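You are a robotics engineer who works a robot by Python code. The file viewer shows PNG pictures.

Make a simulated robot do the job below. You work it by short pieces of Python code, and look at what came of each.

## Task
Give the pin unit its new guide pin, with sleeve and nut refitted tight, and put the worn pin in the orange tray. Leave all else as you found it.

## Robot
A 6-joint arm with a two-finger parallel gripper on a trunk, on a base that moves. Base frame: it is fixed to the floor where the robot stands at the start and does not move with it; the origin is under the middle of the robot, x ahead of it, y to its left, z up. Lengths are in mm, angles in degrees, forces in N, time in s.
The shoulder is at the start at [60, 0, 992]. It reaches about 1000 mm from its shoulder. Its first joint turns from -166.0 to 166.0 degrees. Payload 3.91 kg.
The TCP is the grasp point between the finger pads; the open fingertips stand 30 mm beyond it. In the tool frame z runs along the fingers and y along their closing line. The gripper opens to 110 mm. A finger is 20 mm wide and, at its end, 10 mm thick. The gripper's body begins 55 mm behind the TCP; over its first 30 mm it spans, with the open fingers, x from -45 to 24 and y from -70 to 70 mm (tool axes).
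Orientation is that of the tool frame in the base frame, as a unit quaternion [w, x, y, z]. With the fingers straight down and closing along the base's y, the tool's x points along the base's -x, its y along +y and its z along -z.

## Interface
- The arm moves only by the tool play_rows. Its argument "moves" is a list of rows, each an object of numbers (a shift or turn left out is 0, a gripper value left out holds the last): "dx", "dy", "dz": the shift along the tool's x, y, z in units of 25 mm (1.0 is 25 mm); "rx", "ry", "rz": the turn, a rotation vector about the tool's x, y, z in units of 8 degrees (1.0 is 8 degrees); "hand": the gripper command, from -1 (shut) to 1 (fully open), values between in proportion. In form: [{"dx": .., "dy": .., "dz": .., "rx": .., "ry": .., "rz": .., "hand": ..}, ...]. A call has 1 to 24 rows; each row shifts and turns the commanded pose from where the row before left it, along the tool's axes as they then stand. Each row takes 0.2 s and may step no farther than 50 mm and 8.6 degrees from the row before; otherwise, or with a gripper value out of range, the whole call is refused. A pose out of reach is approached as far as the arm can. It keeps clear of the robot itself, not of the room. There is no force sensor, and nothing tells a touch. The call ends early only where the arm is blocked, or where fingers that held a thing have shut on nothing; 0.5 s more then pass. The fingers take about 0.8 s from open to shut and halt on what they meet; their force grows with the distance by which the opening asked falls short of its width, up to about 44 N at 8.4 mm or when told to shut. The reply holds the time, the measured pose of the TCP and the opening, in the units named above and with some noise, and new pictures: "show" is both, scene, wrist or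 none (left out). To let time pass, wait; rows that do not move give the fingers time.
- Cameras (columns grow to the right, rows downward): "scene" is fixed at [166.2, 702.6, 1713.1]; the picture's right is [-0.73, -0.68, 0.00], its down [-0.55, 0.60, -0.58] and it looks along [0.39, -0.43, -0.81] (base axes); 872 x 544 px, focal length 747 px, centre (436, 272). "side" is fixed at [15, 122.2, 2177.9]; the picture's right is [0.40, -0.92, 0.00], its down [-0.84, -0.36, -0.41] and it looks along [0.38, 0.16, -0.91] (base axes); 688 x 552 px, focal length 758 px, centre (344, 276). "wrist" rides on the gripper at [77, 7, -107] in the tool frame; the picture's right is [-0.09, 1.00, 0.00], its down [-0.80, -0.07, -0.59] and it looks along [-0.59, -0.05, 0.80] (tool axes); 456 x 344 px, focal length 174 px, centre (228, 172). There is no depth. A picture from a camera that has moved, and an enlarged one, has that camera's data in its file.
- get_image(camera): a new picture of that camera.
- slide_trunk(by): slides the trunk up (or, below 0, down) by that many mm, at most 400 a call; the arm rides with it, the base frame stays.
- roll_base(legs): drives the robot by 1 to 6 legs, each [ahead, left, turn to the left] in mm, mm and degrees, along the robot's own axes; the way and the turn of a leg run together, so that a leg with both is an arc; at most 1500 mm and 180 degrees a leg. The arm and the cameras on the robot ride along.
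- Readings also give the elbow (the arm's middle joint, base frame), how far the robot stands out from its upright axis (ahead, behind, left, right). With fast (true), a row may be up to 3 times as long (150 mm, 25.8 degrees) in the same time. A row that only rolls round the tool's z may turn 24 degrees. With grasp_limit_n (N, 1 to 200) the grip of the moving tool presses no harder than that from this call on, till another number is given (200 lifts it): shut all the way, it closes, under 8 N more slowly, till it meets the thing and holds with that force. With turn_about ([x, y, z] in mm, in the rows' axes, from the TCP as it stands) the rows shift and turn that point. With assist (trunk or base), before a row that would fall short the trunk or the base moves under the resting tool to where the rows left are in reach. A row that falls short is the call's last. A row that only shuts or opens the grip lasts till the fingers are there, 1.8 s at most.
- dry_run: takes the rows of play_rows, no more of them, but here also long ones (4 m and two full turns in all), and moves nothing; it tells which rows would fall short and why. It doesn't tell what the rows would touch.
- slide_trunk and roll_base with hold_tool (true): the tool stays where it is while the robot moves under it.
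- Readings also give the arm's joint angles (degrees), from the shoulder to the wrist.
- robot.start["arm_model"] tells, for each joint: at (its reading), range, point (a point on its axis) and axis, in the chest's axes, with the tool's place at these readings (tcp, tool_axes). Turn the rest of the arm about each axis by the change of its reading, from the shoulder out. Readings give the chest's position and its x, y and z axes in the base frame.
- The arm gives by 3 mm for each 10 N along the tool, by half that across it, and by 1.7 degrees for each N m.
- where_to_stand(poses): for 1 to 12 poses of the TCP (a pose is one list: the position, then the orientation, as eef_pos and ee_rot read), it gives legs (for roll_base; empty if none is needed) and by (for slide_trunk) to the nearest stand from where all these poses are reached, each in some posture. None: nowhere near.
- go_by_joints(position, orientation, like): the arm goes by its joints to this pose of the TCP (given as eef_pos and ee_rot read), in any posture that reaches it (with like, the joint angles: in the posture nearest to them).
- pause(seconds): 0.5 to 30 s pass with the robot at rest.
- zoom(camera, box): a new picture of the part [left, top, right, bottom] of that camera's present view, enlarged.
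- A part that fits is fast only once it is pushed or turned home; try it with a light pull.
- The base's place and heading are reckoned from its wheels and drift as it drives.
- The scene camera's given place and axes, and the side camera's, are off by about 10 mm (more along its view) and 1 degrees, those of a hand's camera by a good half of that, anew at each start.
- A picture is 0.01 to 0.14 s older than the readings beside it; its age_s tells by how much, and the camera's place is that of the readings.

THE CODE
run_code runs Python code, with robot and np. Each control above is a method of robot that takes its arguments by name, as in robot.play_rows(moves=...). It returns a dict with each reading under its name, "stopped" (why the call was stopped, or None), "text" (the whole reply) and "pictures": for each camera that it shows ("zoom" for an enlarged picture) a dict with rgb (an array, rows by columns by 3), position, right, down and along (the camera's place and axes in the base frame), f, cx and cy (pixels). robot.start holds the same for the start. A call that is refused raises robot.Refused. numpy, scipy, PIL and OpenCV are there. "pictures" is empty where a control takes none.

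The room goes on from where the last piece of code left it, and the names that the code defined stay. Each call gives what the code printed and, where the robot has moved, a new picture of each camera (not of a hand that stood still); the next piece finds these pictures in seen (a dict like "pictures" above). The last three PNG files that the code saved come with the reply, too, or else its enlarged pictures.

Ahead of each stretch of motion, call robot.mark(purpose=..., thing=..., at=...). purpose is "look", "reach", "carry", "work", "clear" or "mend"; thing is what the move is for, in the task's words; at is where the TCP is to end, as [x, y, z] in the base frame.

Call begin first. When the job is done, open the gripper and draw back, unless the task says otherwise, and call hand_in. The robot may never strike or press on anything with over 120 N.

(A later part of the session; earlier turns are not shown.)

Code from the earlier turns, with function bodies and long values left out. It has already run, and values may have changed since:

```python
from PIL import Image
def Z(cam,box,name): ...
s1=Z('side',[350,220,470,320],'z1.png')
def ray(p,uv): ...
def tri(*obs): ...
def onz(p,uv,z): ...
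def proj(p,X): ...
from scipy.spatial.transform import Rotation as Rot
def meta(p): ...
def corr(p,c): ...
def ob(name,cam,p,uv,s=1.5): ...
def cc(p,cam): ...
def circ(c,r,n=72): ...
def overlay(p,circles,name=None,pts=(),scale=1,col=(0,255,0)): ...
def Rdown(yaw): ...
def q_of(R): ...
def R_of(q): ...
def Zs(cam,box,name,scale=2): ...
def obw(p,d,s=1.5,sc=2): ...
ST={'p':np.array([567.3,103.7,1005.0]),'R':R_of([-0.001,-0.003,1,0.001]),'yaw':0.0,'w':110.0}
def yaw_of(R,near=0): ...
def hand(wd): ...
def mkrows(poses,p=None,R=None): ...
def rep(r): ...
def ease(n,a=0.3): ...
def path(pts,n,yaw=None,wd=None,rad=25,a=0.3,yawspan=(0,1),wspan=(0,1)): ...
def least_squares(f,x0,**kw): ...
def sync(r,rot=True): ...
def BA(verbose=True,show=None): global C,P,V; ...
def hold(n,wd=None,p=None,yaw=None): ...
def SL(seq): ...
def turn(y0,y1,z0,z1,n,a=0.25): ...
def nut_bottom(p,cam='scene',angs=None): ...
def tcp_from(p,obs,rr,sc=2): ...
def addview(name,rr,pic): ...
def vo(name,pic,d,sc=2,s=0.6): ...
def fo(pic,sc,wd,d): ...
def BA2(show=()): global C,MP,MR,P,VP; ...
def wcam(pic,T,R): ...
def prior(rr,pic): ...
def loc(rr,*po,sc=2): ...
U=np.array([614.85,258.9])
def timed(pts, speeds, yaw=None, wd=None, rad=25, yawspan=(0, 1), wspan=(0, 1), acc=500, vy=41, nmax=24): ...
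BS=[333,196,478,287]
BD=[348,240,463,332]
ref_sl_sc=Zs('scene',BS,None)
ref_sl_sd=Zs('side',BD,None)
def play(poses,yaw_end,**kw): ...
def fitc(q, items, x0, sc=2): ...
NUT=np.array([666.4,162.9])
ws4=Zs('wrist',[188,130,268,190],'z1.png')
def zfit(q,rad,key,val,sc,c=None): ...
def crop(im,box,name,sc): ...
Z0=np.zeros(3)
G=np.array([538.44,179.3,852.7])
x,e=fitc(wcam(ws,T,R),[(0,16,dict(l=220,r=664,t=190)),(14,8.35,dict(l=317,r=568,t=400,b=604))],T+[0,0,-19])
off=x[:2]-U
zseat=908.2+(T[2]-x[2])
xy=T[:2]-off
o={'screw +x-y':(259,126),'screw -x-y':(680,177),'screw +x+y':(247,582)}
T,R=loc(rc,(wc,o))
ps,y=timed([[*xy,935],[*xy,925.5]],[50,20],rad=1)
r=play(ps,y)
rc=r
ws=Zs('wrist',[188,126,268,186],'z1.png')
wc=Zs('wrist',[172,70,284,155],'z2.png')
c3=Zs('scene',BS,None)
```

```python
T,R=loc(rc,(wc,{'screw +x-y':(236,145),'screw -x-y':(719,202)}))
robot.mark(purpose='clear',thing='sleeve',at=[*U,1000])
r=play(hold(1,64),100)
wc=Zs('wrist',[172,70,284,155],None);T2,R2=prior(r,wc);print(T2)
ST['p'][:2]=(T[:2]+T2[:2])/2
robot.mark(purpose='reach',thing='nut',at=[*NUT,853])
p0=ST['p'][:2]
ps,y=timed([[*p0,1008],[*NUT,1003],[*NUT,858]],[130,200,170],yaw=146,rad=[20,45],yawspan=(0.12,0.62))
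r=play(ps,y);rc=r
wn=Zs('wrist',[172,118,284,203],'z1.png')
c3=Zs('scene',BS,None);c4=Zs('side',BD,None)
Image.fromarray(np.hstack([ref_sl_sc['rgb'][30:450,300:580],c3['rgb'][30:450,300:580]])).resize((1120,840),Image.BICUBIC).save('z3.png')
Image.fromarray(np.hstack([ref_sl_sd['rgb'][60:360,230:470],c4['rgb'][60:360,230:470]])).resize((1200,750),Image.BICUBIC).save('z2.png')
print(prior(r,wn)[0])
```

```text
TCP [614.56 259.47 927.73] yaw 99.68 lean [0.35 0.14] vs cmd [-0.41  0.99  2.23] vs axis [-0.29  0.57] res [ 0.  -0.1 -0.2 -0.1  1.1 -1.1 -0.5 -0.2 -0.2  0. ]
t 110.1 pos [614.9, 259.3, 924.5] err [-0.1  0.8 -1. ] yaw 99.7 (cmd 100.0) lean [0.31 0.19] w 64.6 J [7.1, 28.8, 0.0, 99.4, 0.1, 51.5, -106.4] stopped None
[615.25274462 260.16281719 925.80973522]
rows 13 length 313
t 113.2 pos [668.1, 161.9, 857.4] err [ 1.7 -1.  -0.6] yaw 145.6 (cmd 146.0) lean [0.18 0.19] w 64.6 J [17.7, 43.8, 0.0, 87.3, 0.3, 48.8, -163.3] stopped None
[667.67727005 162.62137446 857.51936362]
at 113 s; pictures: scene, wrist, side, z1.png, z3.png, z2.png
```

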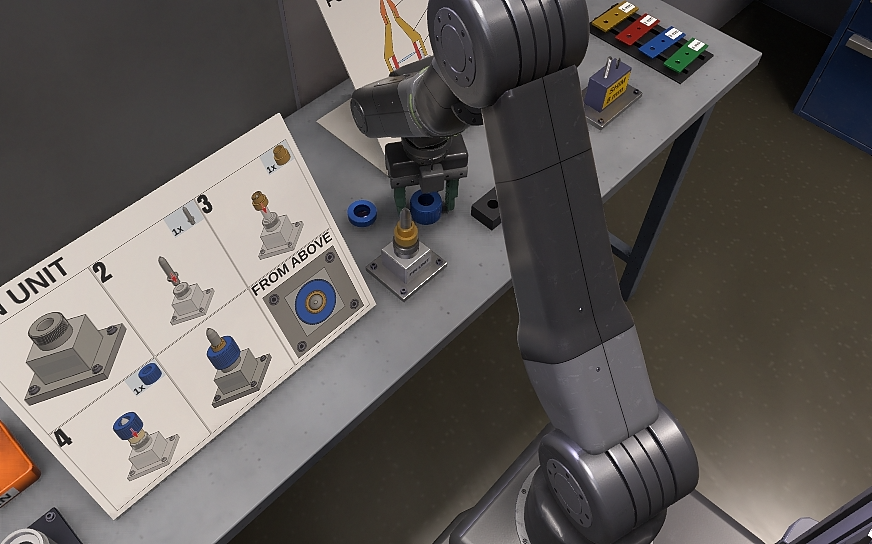

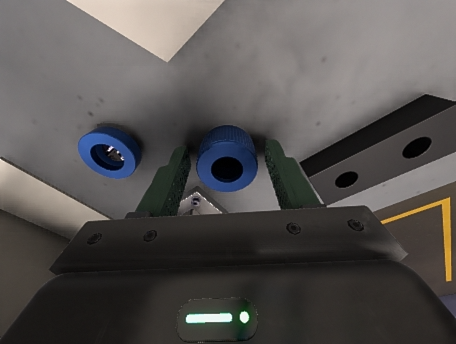

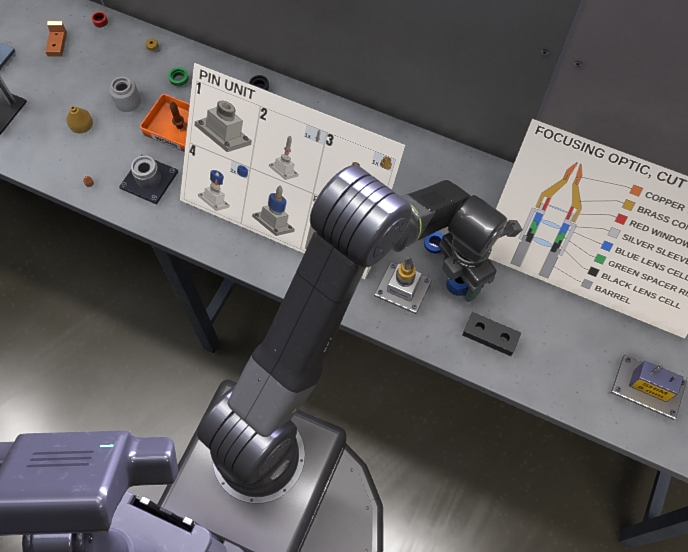

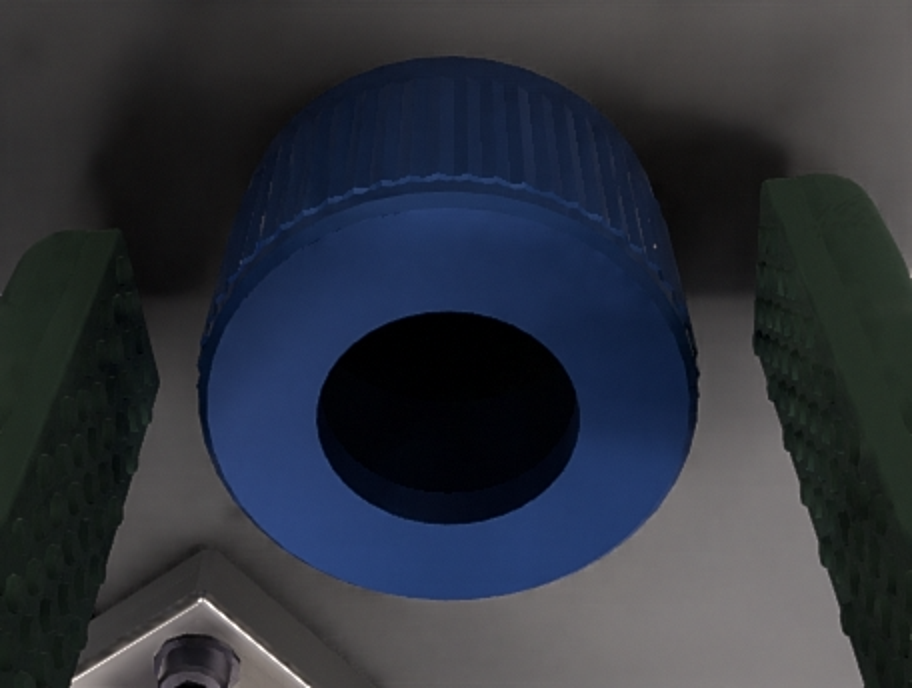

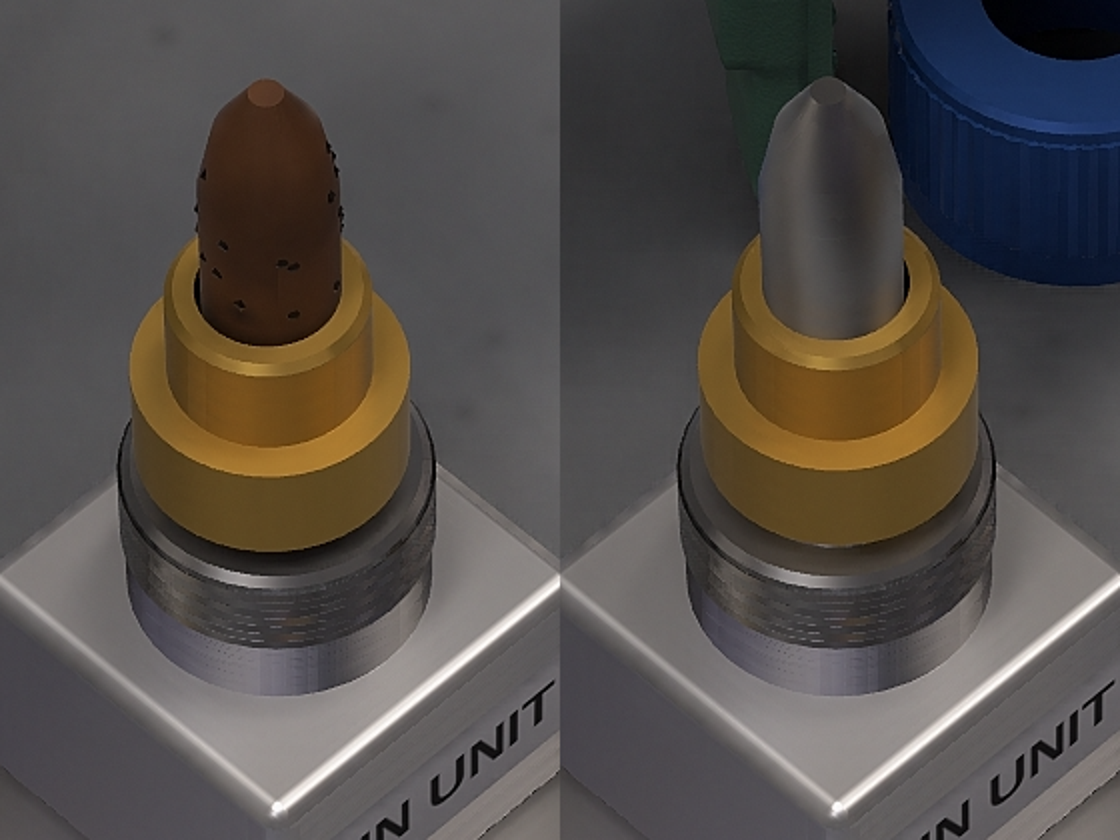

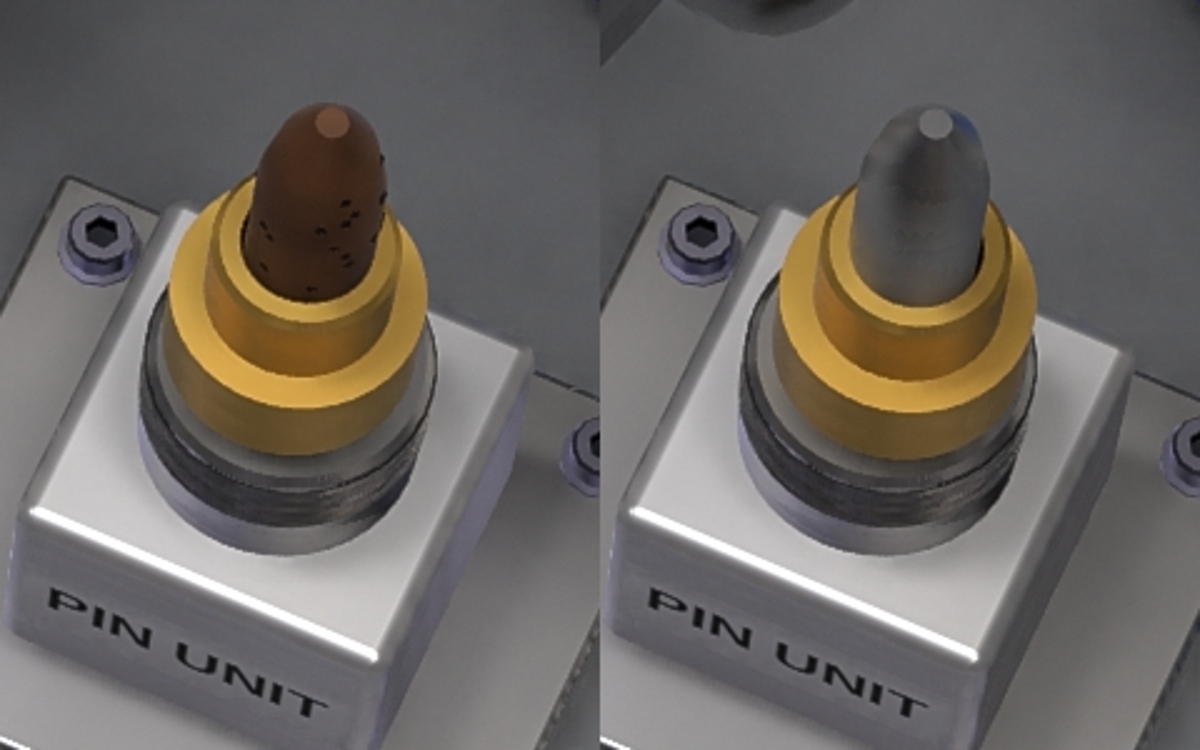

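```python
T0,R0_=prior(rc,wn)
x,e=fitc(wcam(wn,Z0,R0_),[(0,12.4,dict(l=316,r=580,t=312,b=524))],[0,0,-6]);print(x,e)
T=np.array([*NUT,850.9])-x;print(T)
ST['p']=T.copy();G=np.array([*NUT,853.])
r=play([(G,Rdown(146),None),(G,Rdown(146),0)],146,grasp_limit_n=200)
if r['grip_width']>49: r=play(hold(1,0),146)
robot.mark(purpose='carry',thing='nut',at=[*U,922])
ps,y=timed([[*G[:2],1014],[*U,1014],[*U,960]],[160,180,80],yaw=158,rad=[40,16],yawspan=(0.45,0.85))
r=play(ps,y);rc=r
wn=Zs('wrist',[172,118,284,203],'z1.png')
wc=Zs('wrist',[172,62,284,147],'z2.png')
c3=Zs('scene',[333,180,478,271],'z3.png',1.3)
```

```text
[-1.1   0.66 -6.51] [ 0.4 -0.4 -0.5  0.6]
[667.5  162.24 857.41]
t 114.4 pos [666.1, 162.7, 853.4] err [-0.3 -0.2  0.4] yaw 145.8 (cmd 146.0) lean [ 0.22 -0.07] w 46.6 J [17.5, 43.9, 0.0, 87.9, 0.0, 47.9, -162.9] stopped None
rows 13 length 303
t 118.1 pos [614.1, 261.5, 960.2] err [-0.8  2.6  0.2] yaw 157.9 (cmd 158.0) lean [ 0.07 -0.25] w 46.6 J [6.7, 25.3, 0.0, 97.4, -0.2, 57.1, -164.0] stopped None
at 118 s; pictures: scene, wrist, side, z1.png, z2.png, z3.png
```

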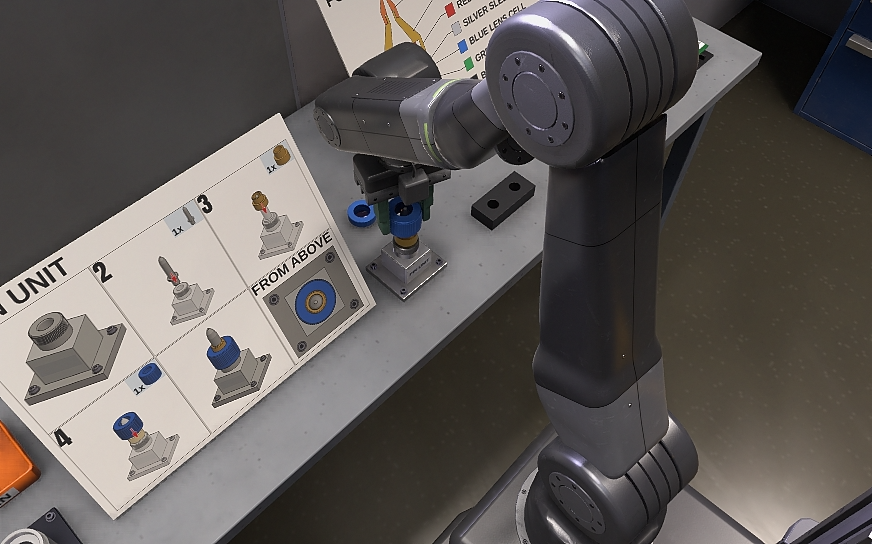

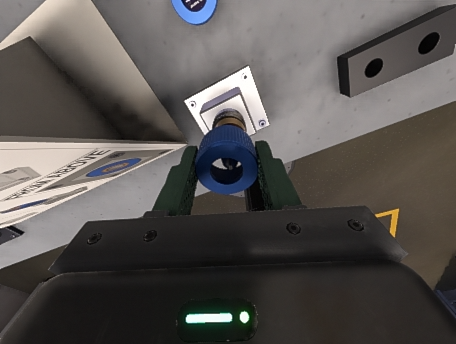

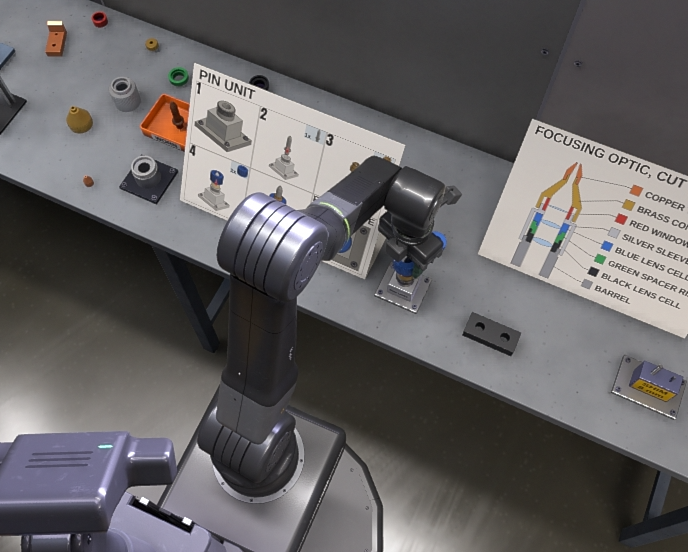

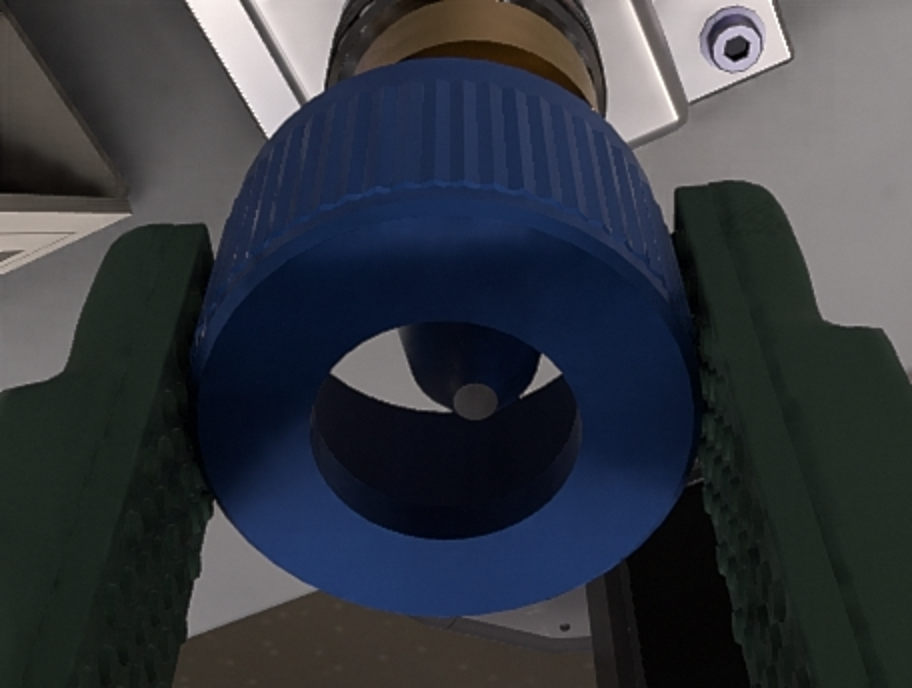

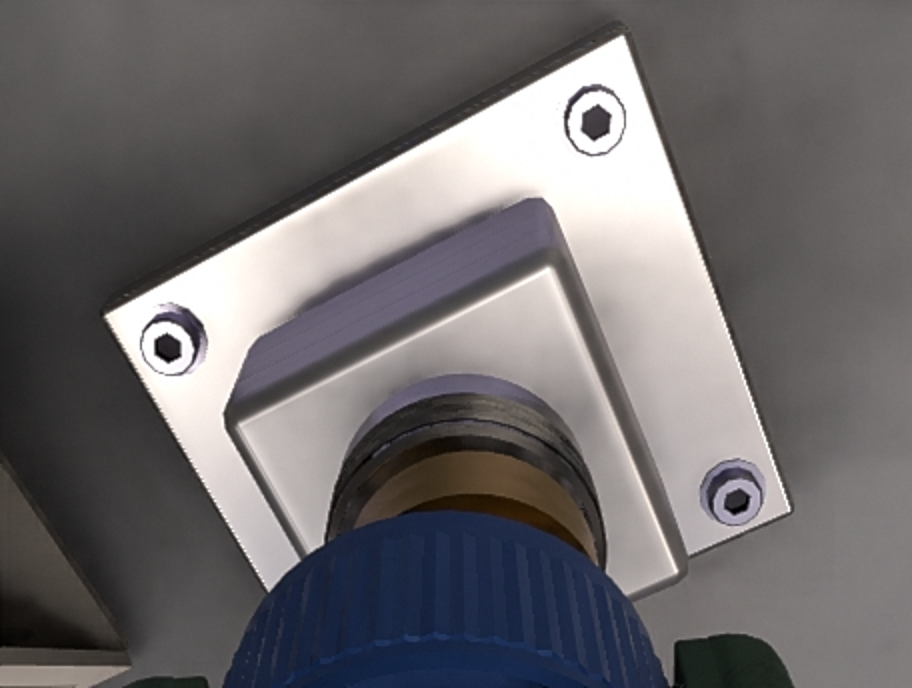

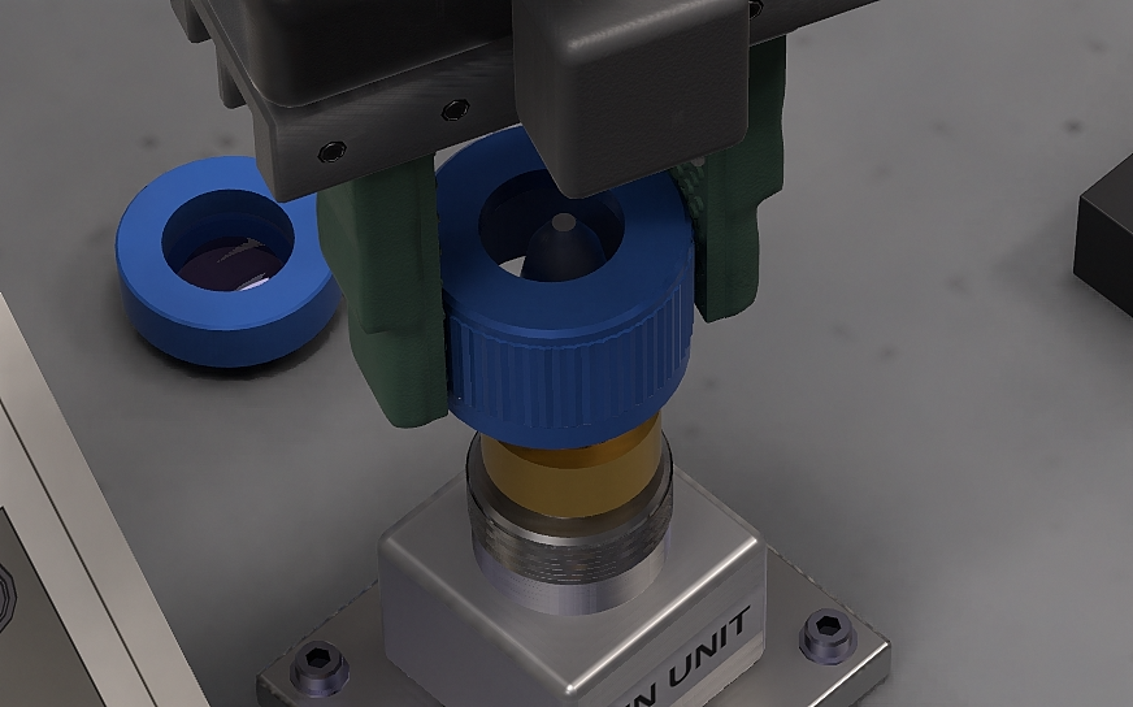

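```python
T,R=loc(rc,(wc,{'screw +x+y':(168,347),'screw +x-y':(596,122),'screw -x-y':(736,501)}))
x,e=fitc(wcam(wn,T,R),[(0,12.4,dict(l=310,r=581,t=321,b=540))],T);print(x,e,x-T)
nin=R.inv().apply(x-T);off=x[:2]-U;print(nin,off)
ST['p']=T.copy();xy=T[:2]-off+[0,-0.2]
ps,y=timed([[*xy,950],[*xy,932]],[35,45],rad=3)
r=play(ps,y);rc=r
wn=Zs('wrist',[172,118,284,203],'z1.png')
wc=Zs('wrist',[172,66,284,151],'z2.png')
c3=Zs('scene',BS,'z3.png',1.3)
```

```text
TCP [614.26 261.92 961.38] yaw 157.94 lean [ 0.07 -0.17] vs cmd [-0.59  3.02  1.38] vs axis [-0.59  3.02] res [-0.8  0.5  0.3  0.4  0.5 -0.9 -0.  -0.3  0.8  0.1 -0.2  0.7]
[614.37 261.85 958.79] [-0.1  0.1  0.2 -0.2] [ 0.11225641 -0.07129248 -2.59418691]
[0.12520106 0.01811194 2.59451084] [-0.48  2.95]
rows 5 length 30
t 119.5 pos [614.8, 256.5, 932.7] err [ 0.1 -2.3  0.7] yaw 157.6 (cmd 158.0) lean [ 0.2  -0.16] w 46.6 J [7.4, 28.2, 0.0, 99.0, -0.2, 52.6, -164.6] stopped None
at 120 s; pictures: scene, wrist, side, z1.png, z2.png, z3.png
```

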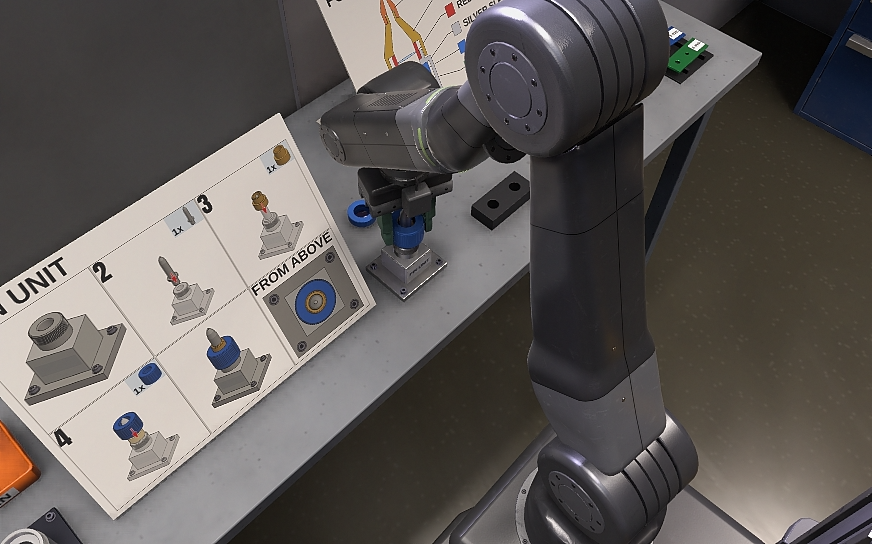

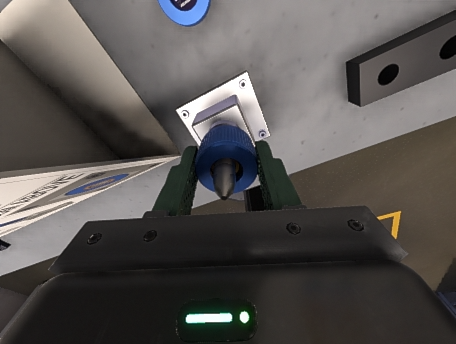

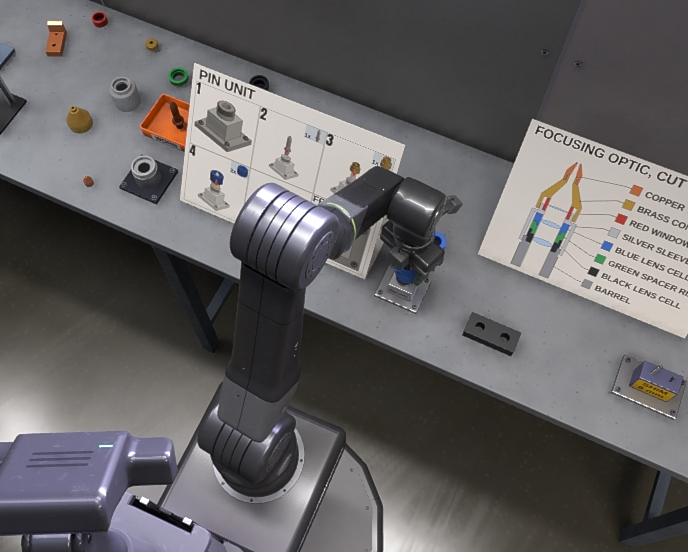

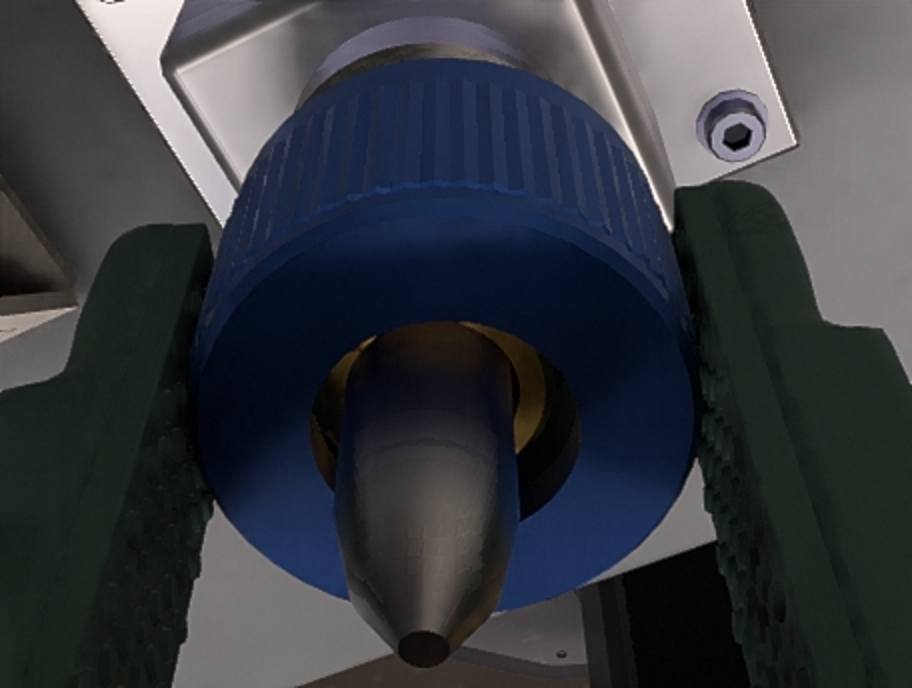

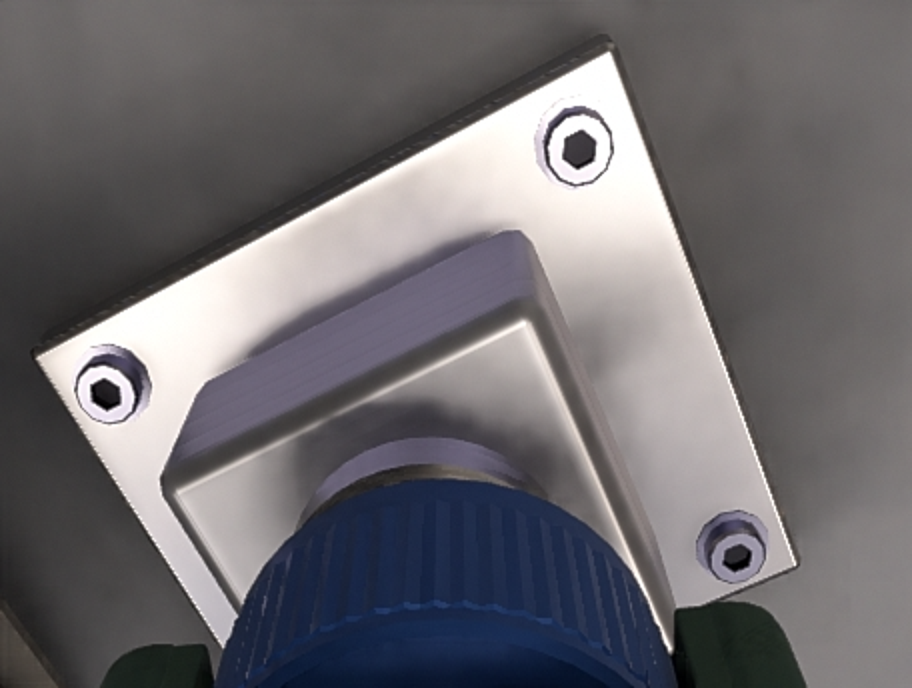

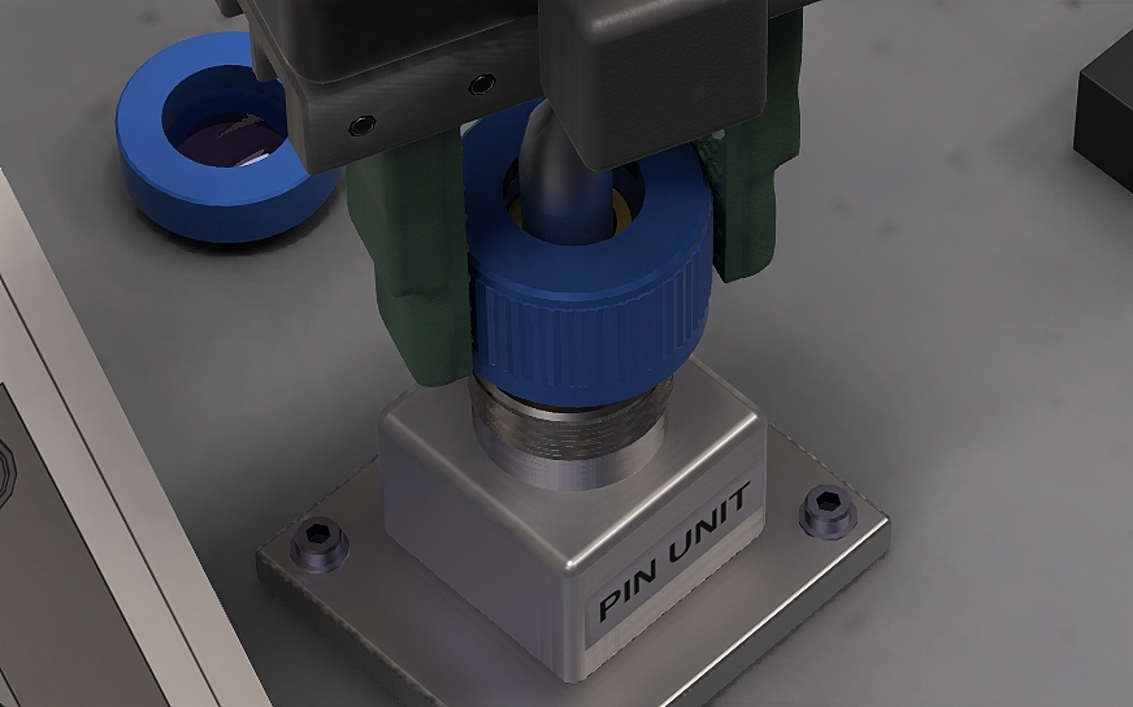

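```python
T,R=loc(rc,(wc,{'screw +x+y':(105,395),'screw +x-y':(579,150),'screw -x-y':(737,557)}))
off=(T+R.apply(nin))[:2]-U;print(off)
ST['p']=T.copy();xy=T[:2]-off*[1,0.65]
r=play([(np.array([*((xy+T[:2])/2),T[2]-0.7]),Rdown(158),None),(np.array([*xy,T[2]-1.5]),Rdown(158),None)],158);rc=r
wn=Zs('wrist',[172,118,284,203],'z1.png')
wc=Zs('wrist',[172,66,284,151],'z2.png')
```

```text
TCP [614.72 256.63 932.27] yaw 157.79 lean [ 0.13 -0.14] vs cmd [-0.02 -2.14  0.27] vs axis [-0.13 -2.27] res [ 0.3  0.3 -0.3 -0.2  0.1 -0.2 -0.3 -1.  -0.7 -0.1  0.   0.6]
[-0.0188612  -2.34346502]
t 120.1 pos [614.0, 257.7, 931.4] err [-0.7 -0.5  0.6] yaw 157.9 (cmd 158.0) lean [ 0.2  -0.16] w 46.6 J [7.2, 28.3, 0.0, 99.2, -0.3, 52.2, -164.4] stopped None
at 120 s; pictures: scene, wrist, side, z1.png, z2.png
```

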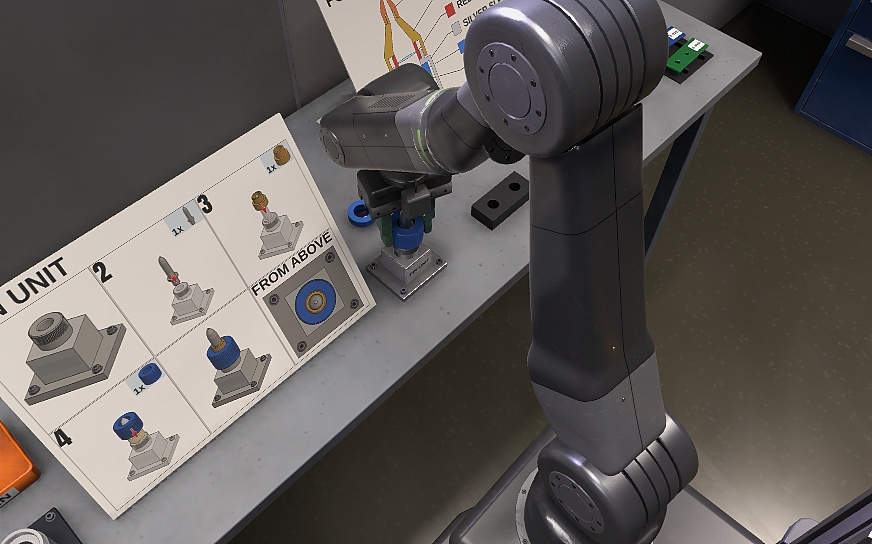

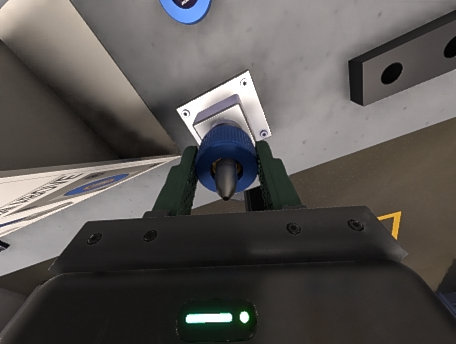

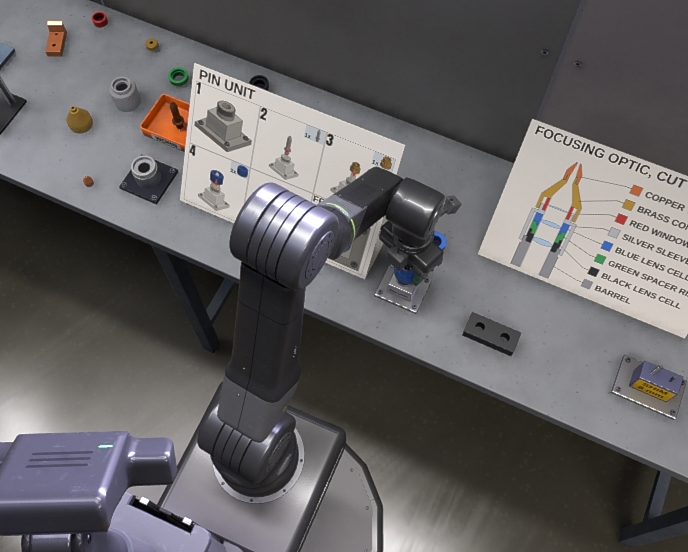

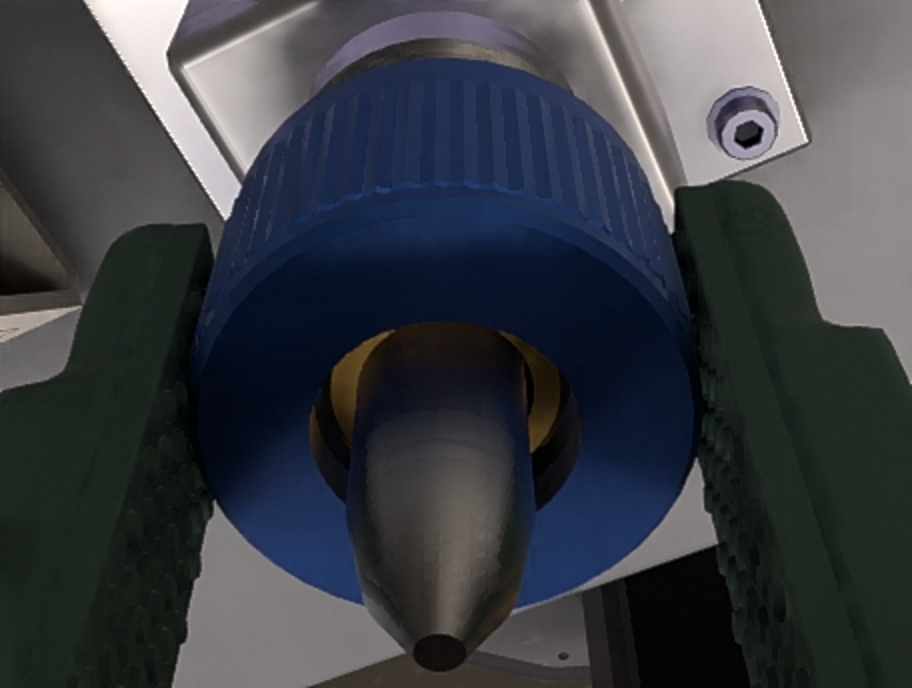

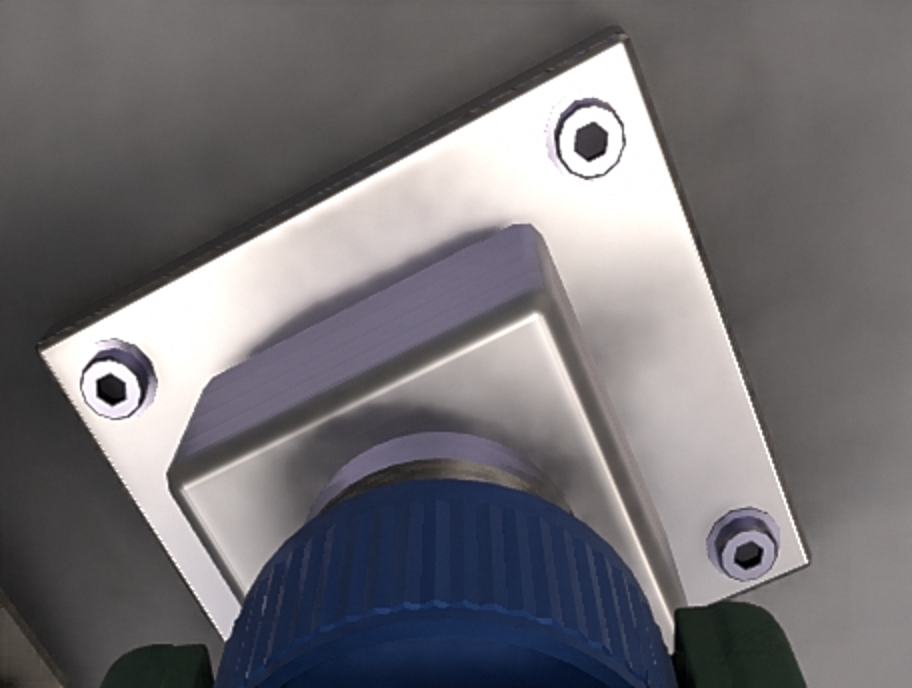

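```python
T,R=loc(rc,(wc,{'screw +x+y':(111,390),'screw +x-y':(591,143),'screw -x-y':(749,555)}))
off=(T+R.apply(nin))[:2]-U;print(off)
ST['p']=T.copy();xy=T[:2]-off*[0.9,0.4]
r=play([(np.array([*xy,z]),Rdown(158),None) for z in (929.5,927.5,925.5,923.5,921.8,920.5)],158);rc=r
wn=Zs('wrist',[172,118,284,203],'z1.png')
wc=Zs('wrist',[172,70,284,155],'z2.png')
c3=Zs('scene',[340,170,470,310],'z3.png',1.3);print(nut_bottom(c3))
```

```text
TCP [614.22 258.32 930.56] yaw 157.88 lean [ 0.17 -0.14] vs cmd [-0.51  0.17 -0.2 ] vs axis [-0.63 -0.58] res [ 0.3  0.6  0.3 -0.5 -0.6 -0.1 -0.1 -0.2 -0.6  0.1 -0.1  0.2]
[-0.51237475 -0.64747656]
t 121.5 pos [614.5, 257.1, 919.7] err [-0.2 -1.5 -0.8] yaw 157.7 (cmd 158.0) lean [ 0.09 -0.13] w 46.7 J [7.2, 29.4, 0.0, 99.7, -0.2, 50.7, -164.4] stopped None
[886.15, 886.35, 886.45, 886.55, 886.5, 886.65, 886.45, 886.55, 886.75]
at 121 s; pictures: scene, wrist, side, z1.png, z2.png, z3.png
```

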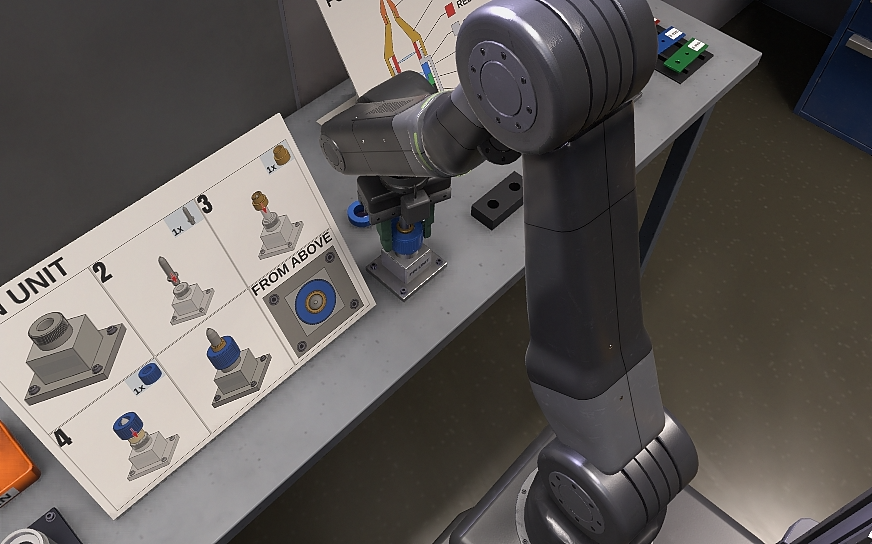

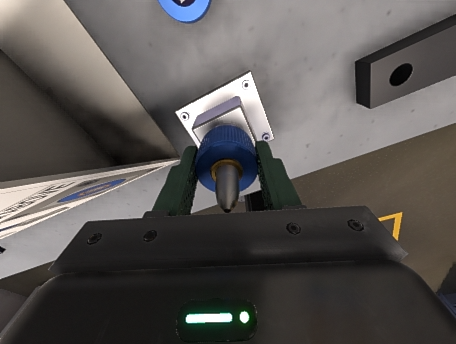

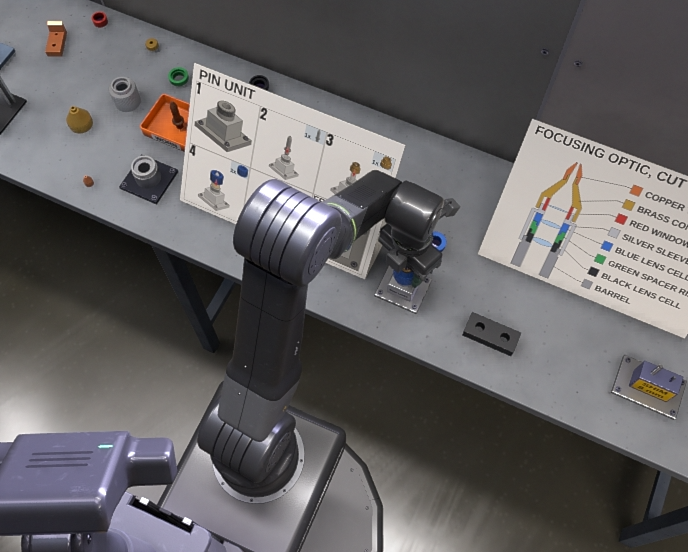

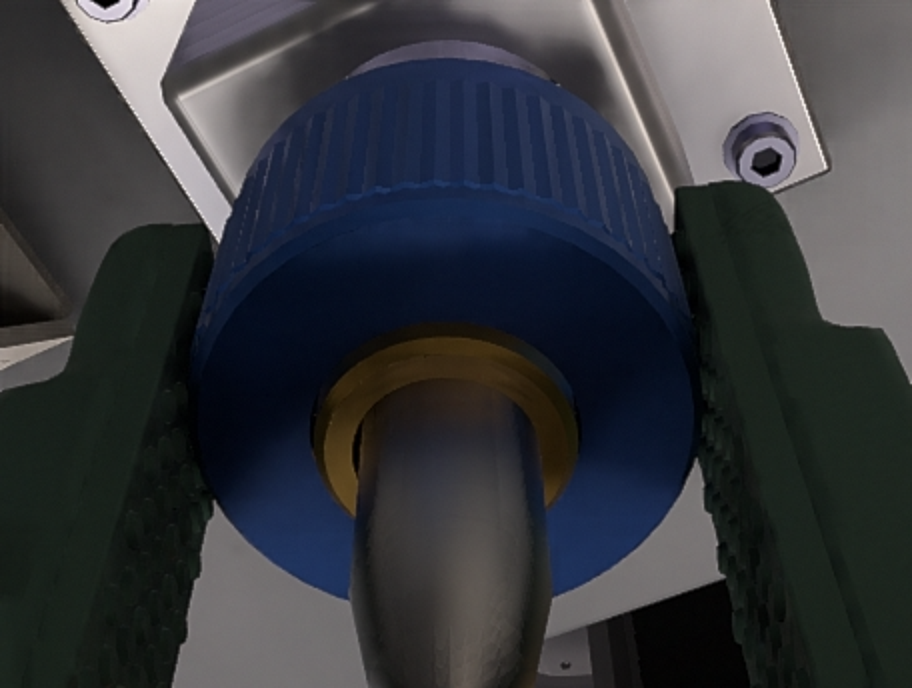

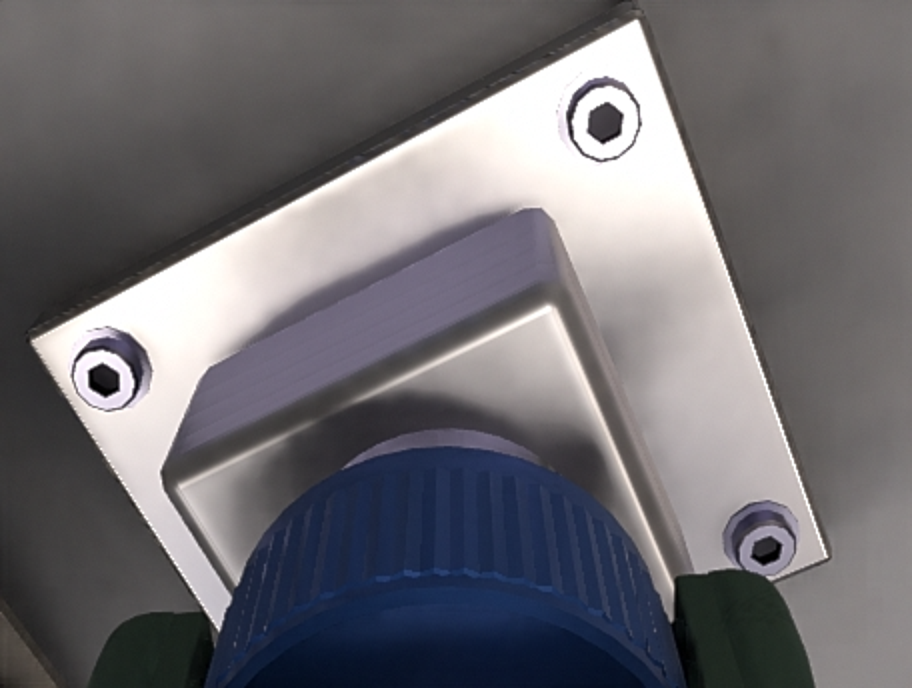

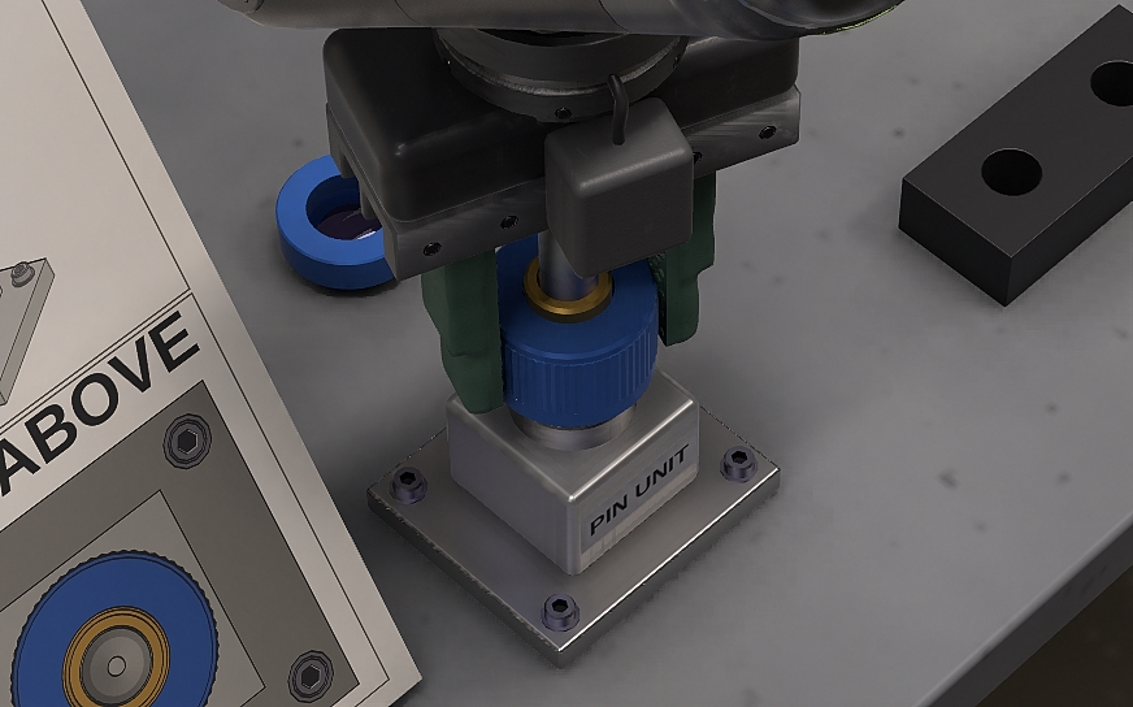

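```python
T,R=loc(rc,(wc,{'screw +x+y':(103,380),'screw +x-y':(605,123),'screw -x-y':(767,550)}))
ST['p']=np.array([U[0]+(T[0]-U[0])*.8,U[1]+(T[1]-U[1])*.5,T[2]])
robot.mark(purpose='work',thing='nut (screw on)',at=[*U,915])
r=play([(np.array([*U,919.]),Rdown(158),None),(np.array([*U,918.]),Rdown(158),None)]+turn(158,-168,918,916.6,20,0.3),-168);rc=r
wn=Zs('wrist',[172,118,284,203],'z1.png')
wc=Zs('wrist',[176,78,288,163],'z2.png')
c3=Zs('scene',[340,170,470,310],'z3.png',1.3);print(nut_bottom(c3))
c4=Zs('side',[350,220,470,320],None);print(nut_bottom(c4,'side'),nut_bottom(s1,'side'))
```

```text
TCP [614.41 259.24 920.46] yaw 157.85 lean [ 0.13 -0.13] vs cmd [-0.27  0.66 -0.04] vs axis [-0.44  0.34] res [-0.2  0.8  0.3 -0.3 -0.2 -0.4  0.2  0.2  0.7  0.3 -0.3  0.7]
t 126.1 pos [614.9, 257.7, 918.4] err [ 0.  -1.2  1.8] yaw -167.8 (cmd -168.0) lean [ 0.13 -0.1 ] w 46.6 J [7.3, 29.7, 0.0, 99.6, 0.0, 50.6, 160.9] stopped None
[None, None, None, None, 884.8, 884.65, 884.75, 884.95, 884.7]
[884.4, 884.65, 884.4, 884.15, 884.15, 884.3, 884.0, 883.6, 883.1] [881.45, 881.55, 881.3, 880.95, 881.15, 881.05, 880.95, 880.4, 879.95]
at 126 s; pictures: scene, wrist, side, z1.png, z2.png, z3.png
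```

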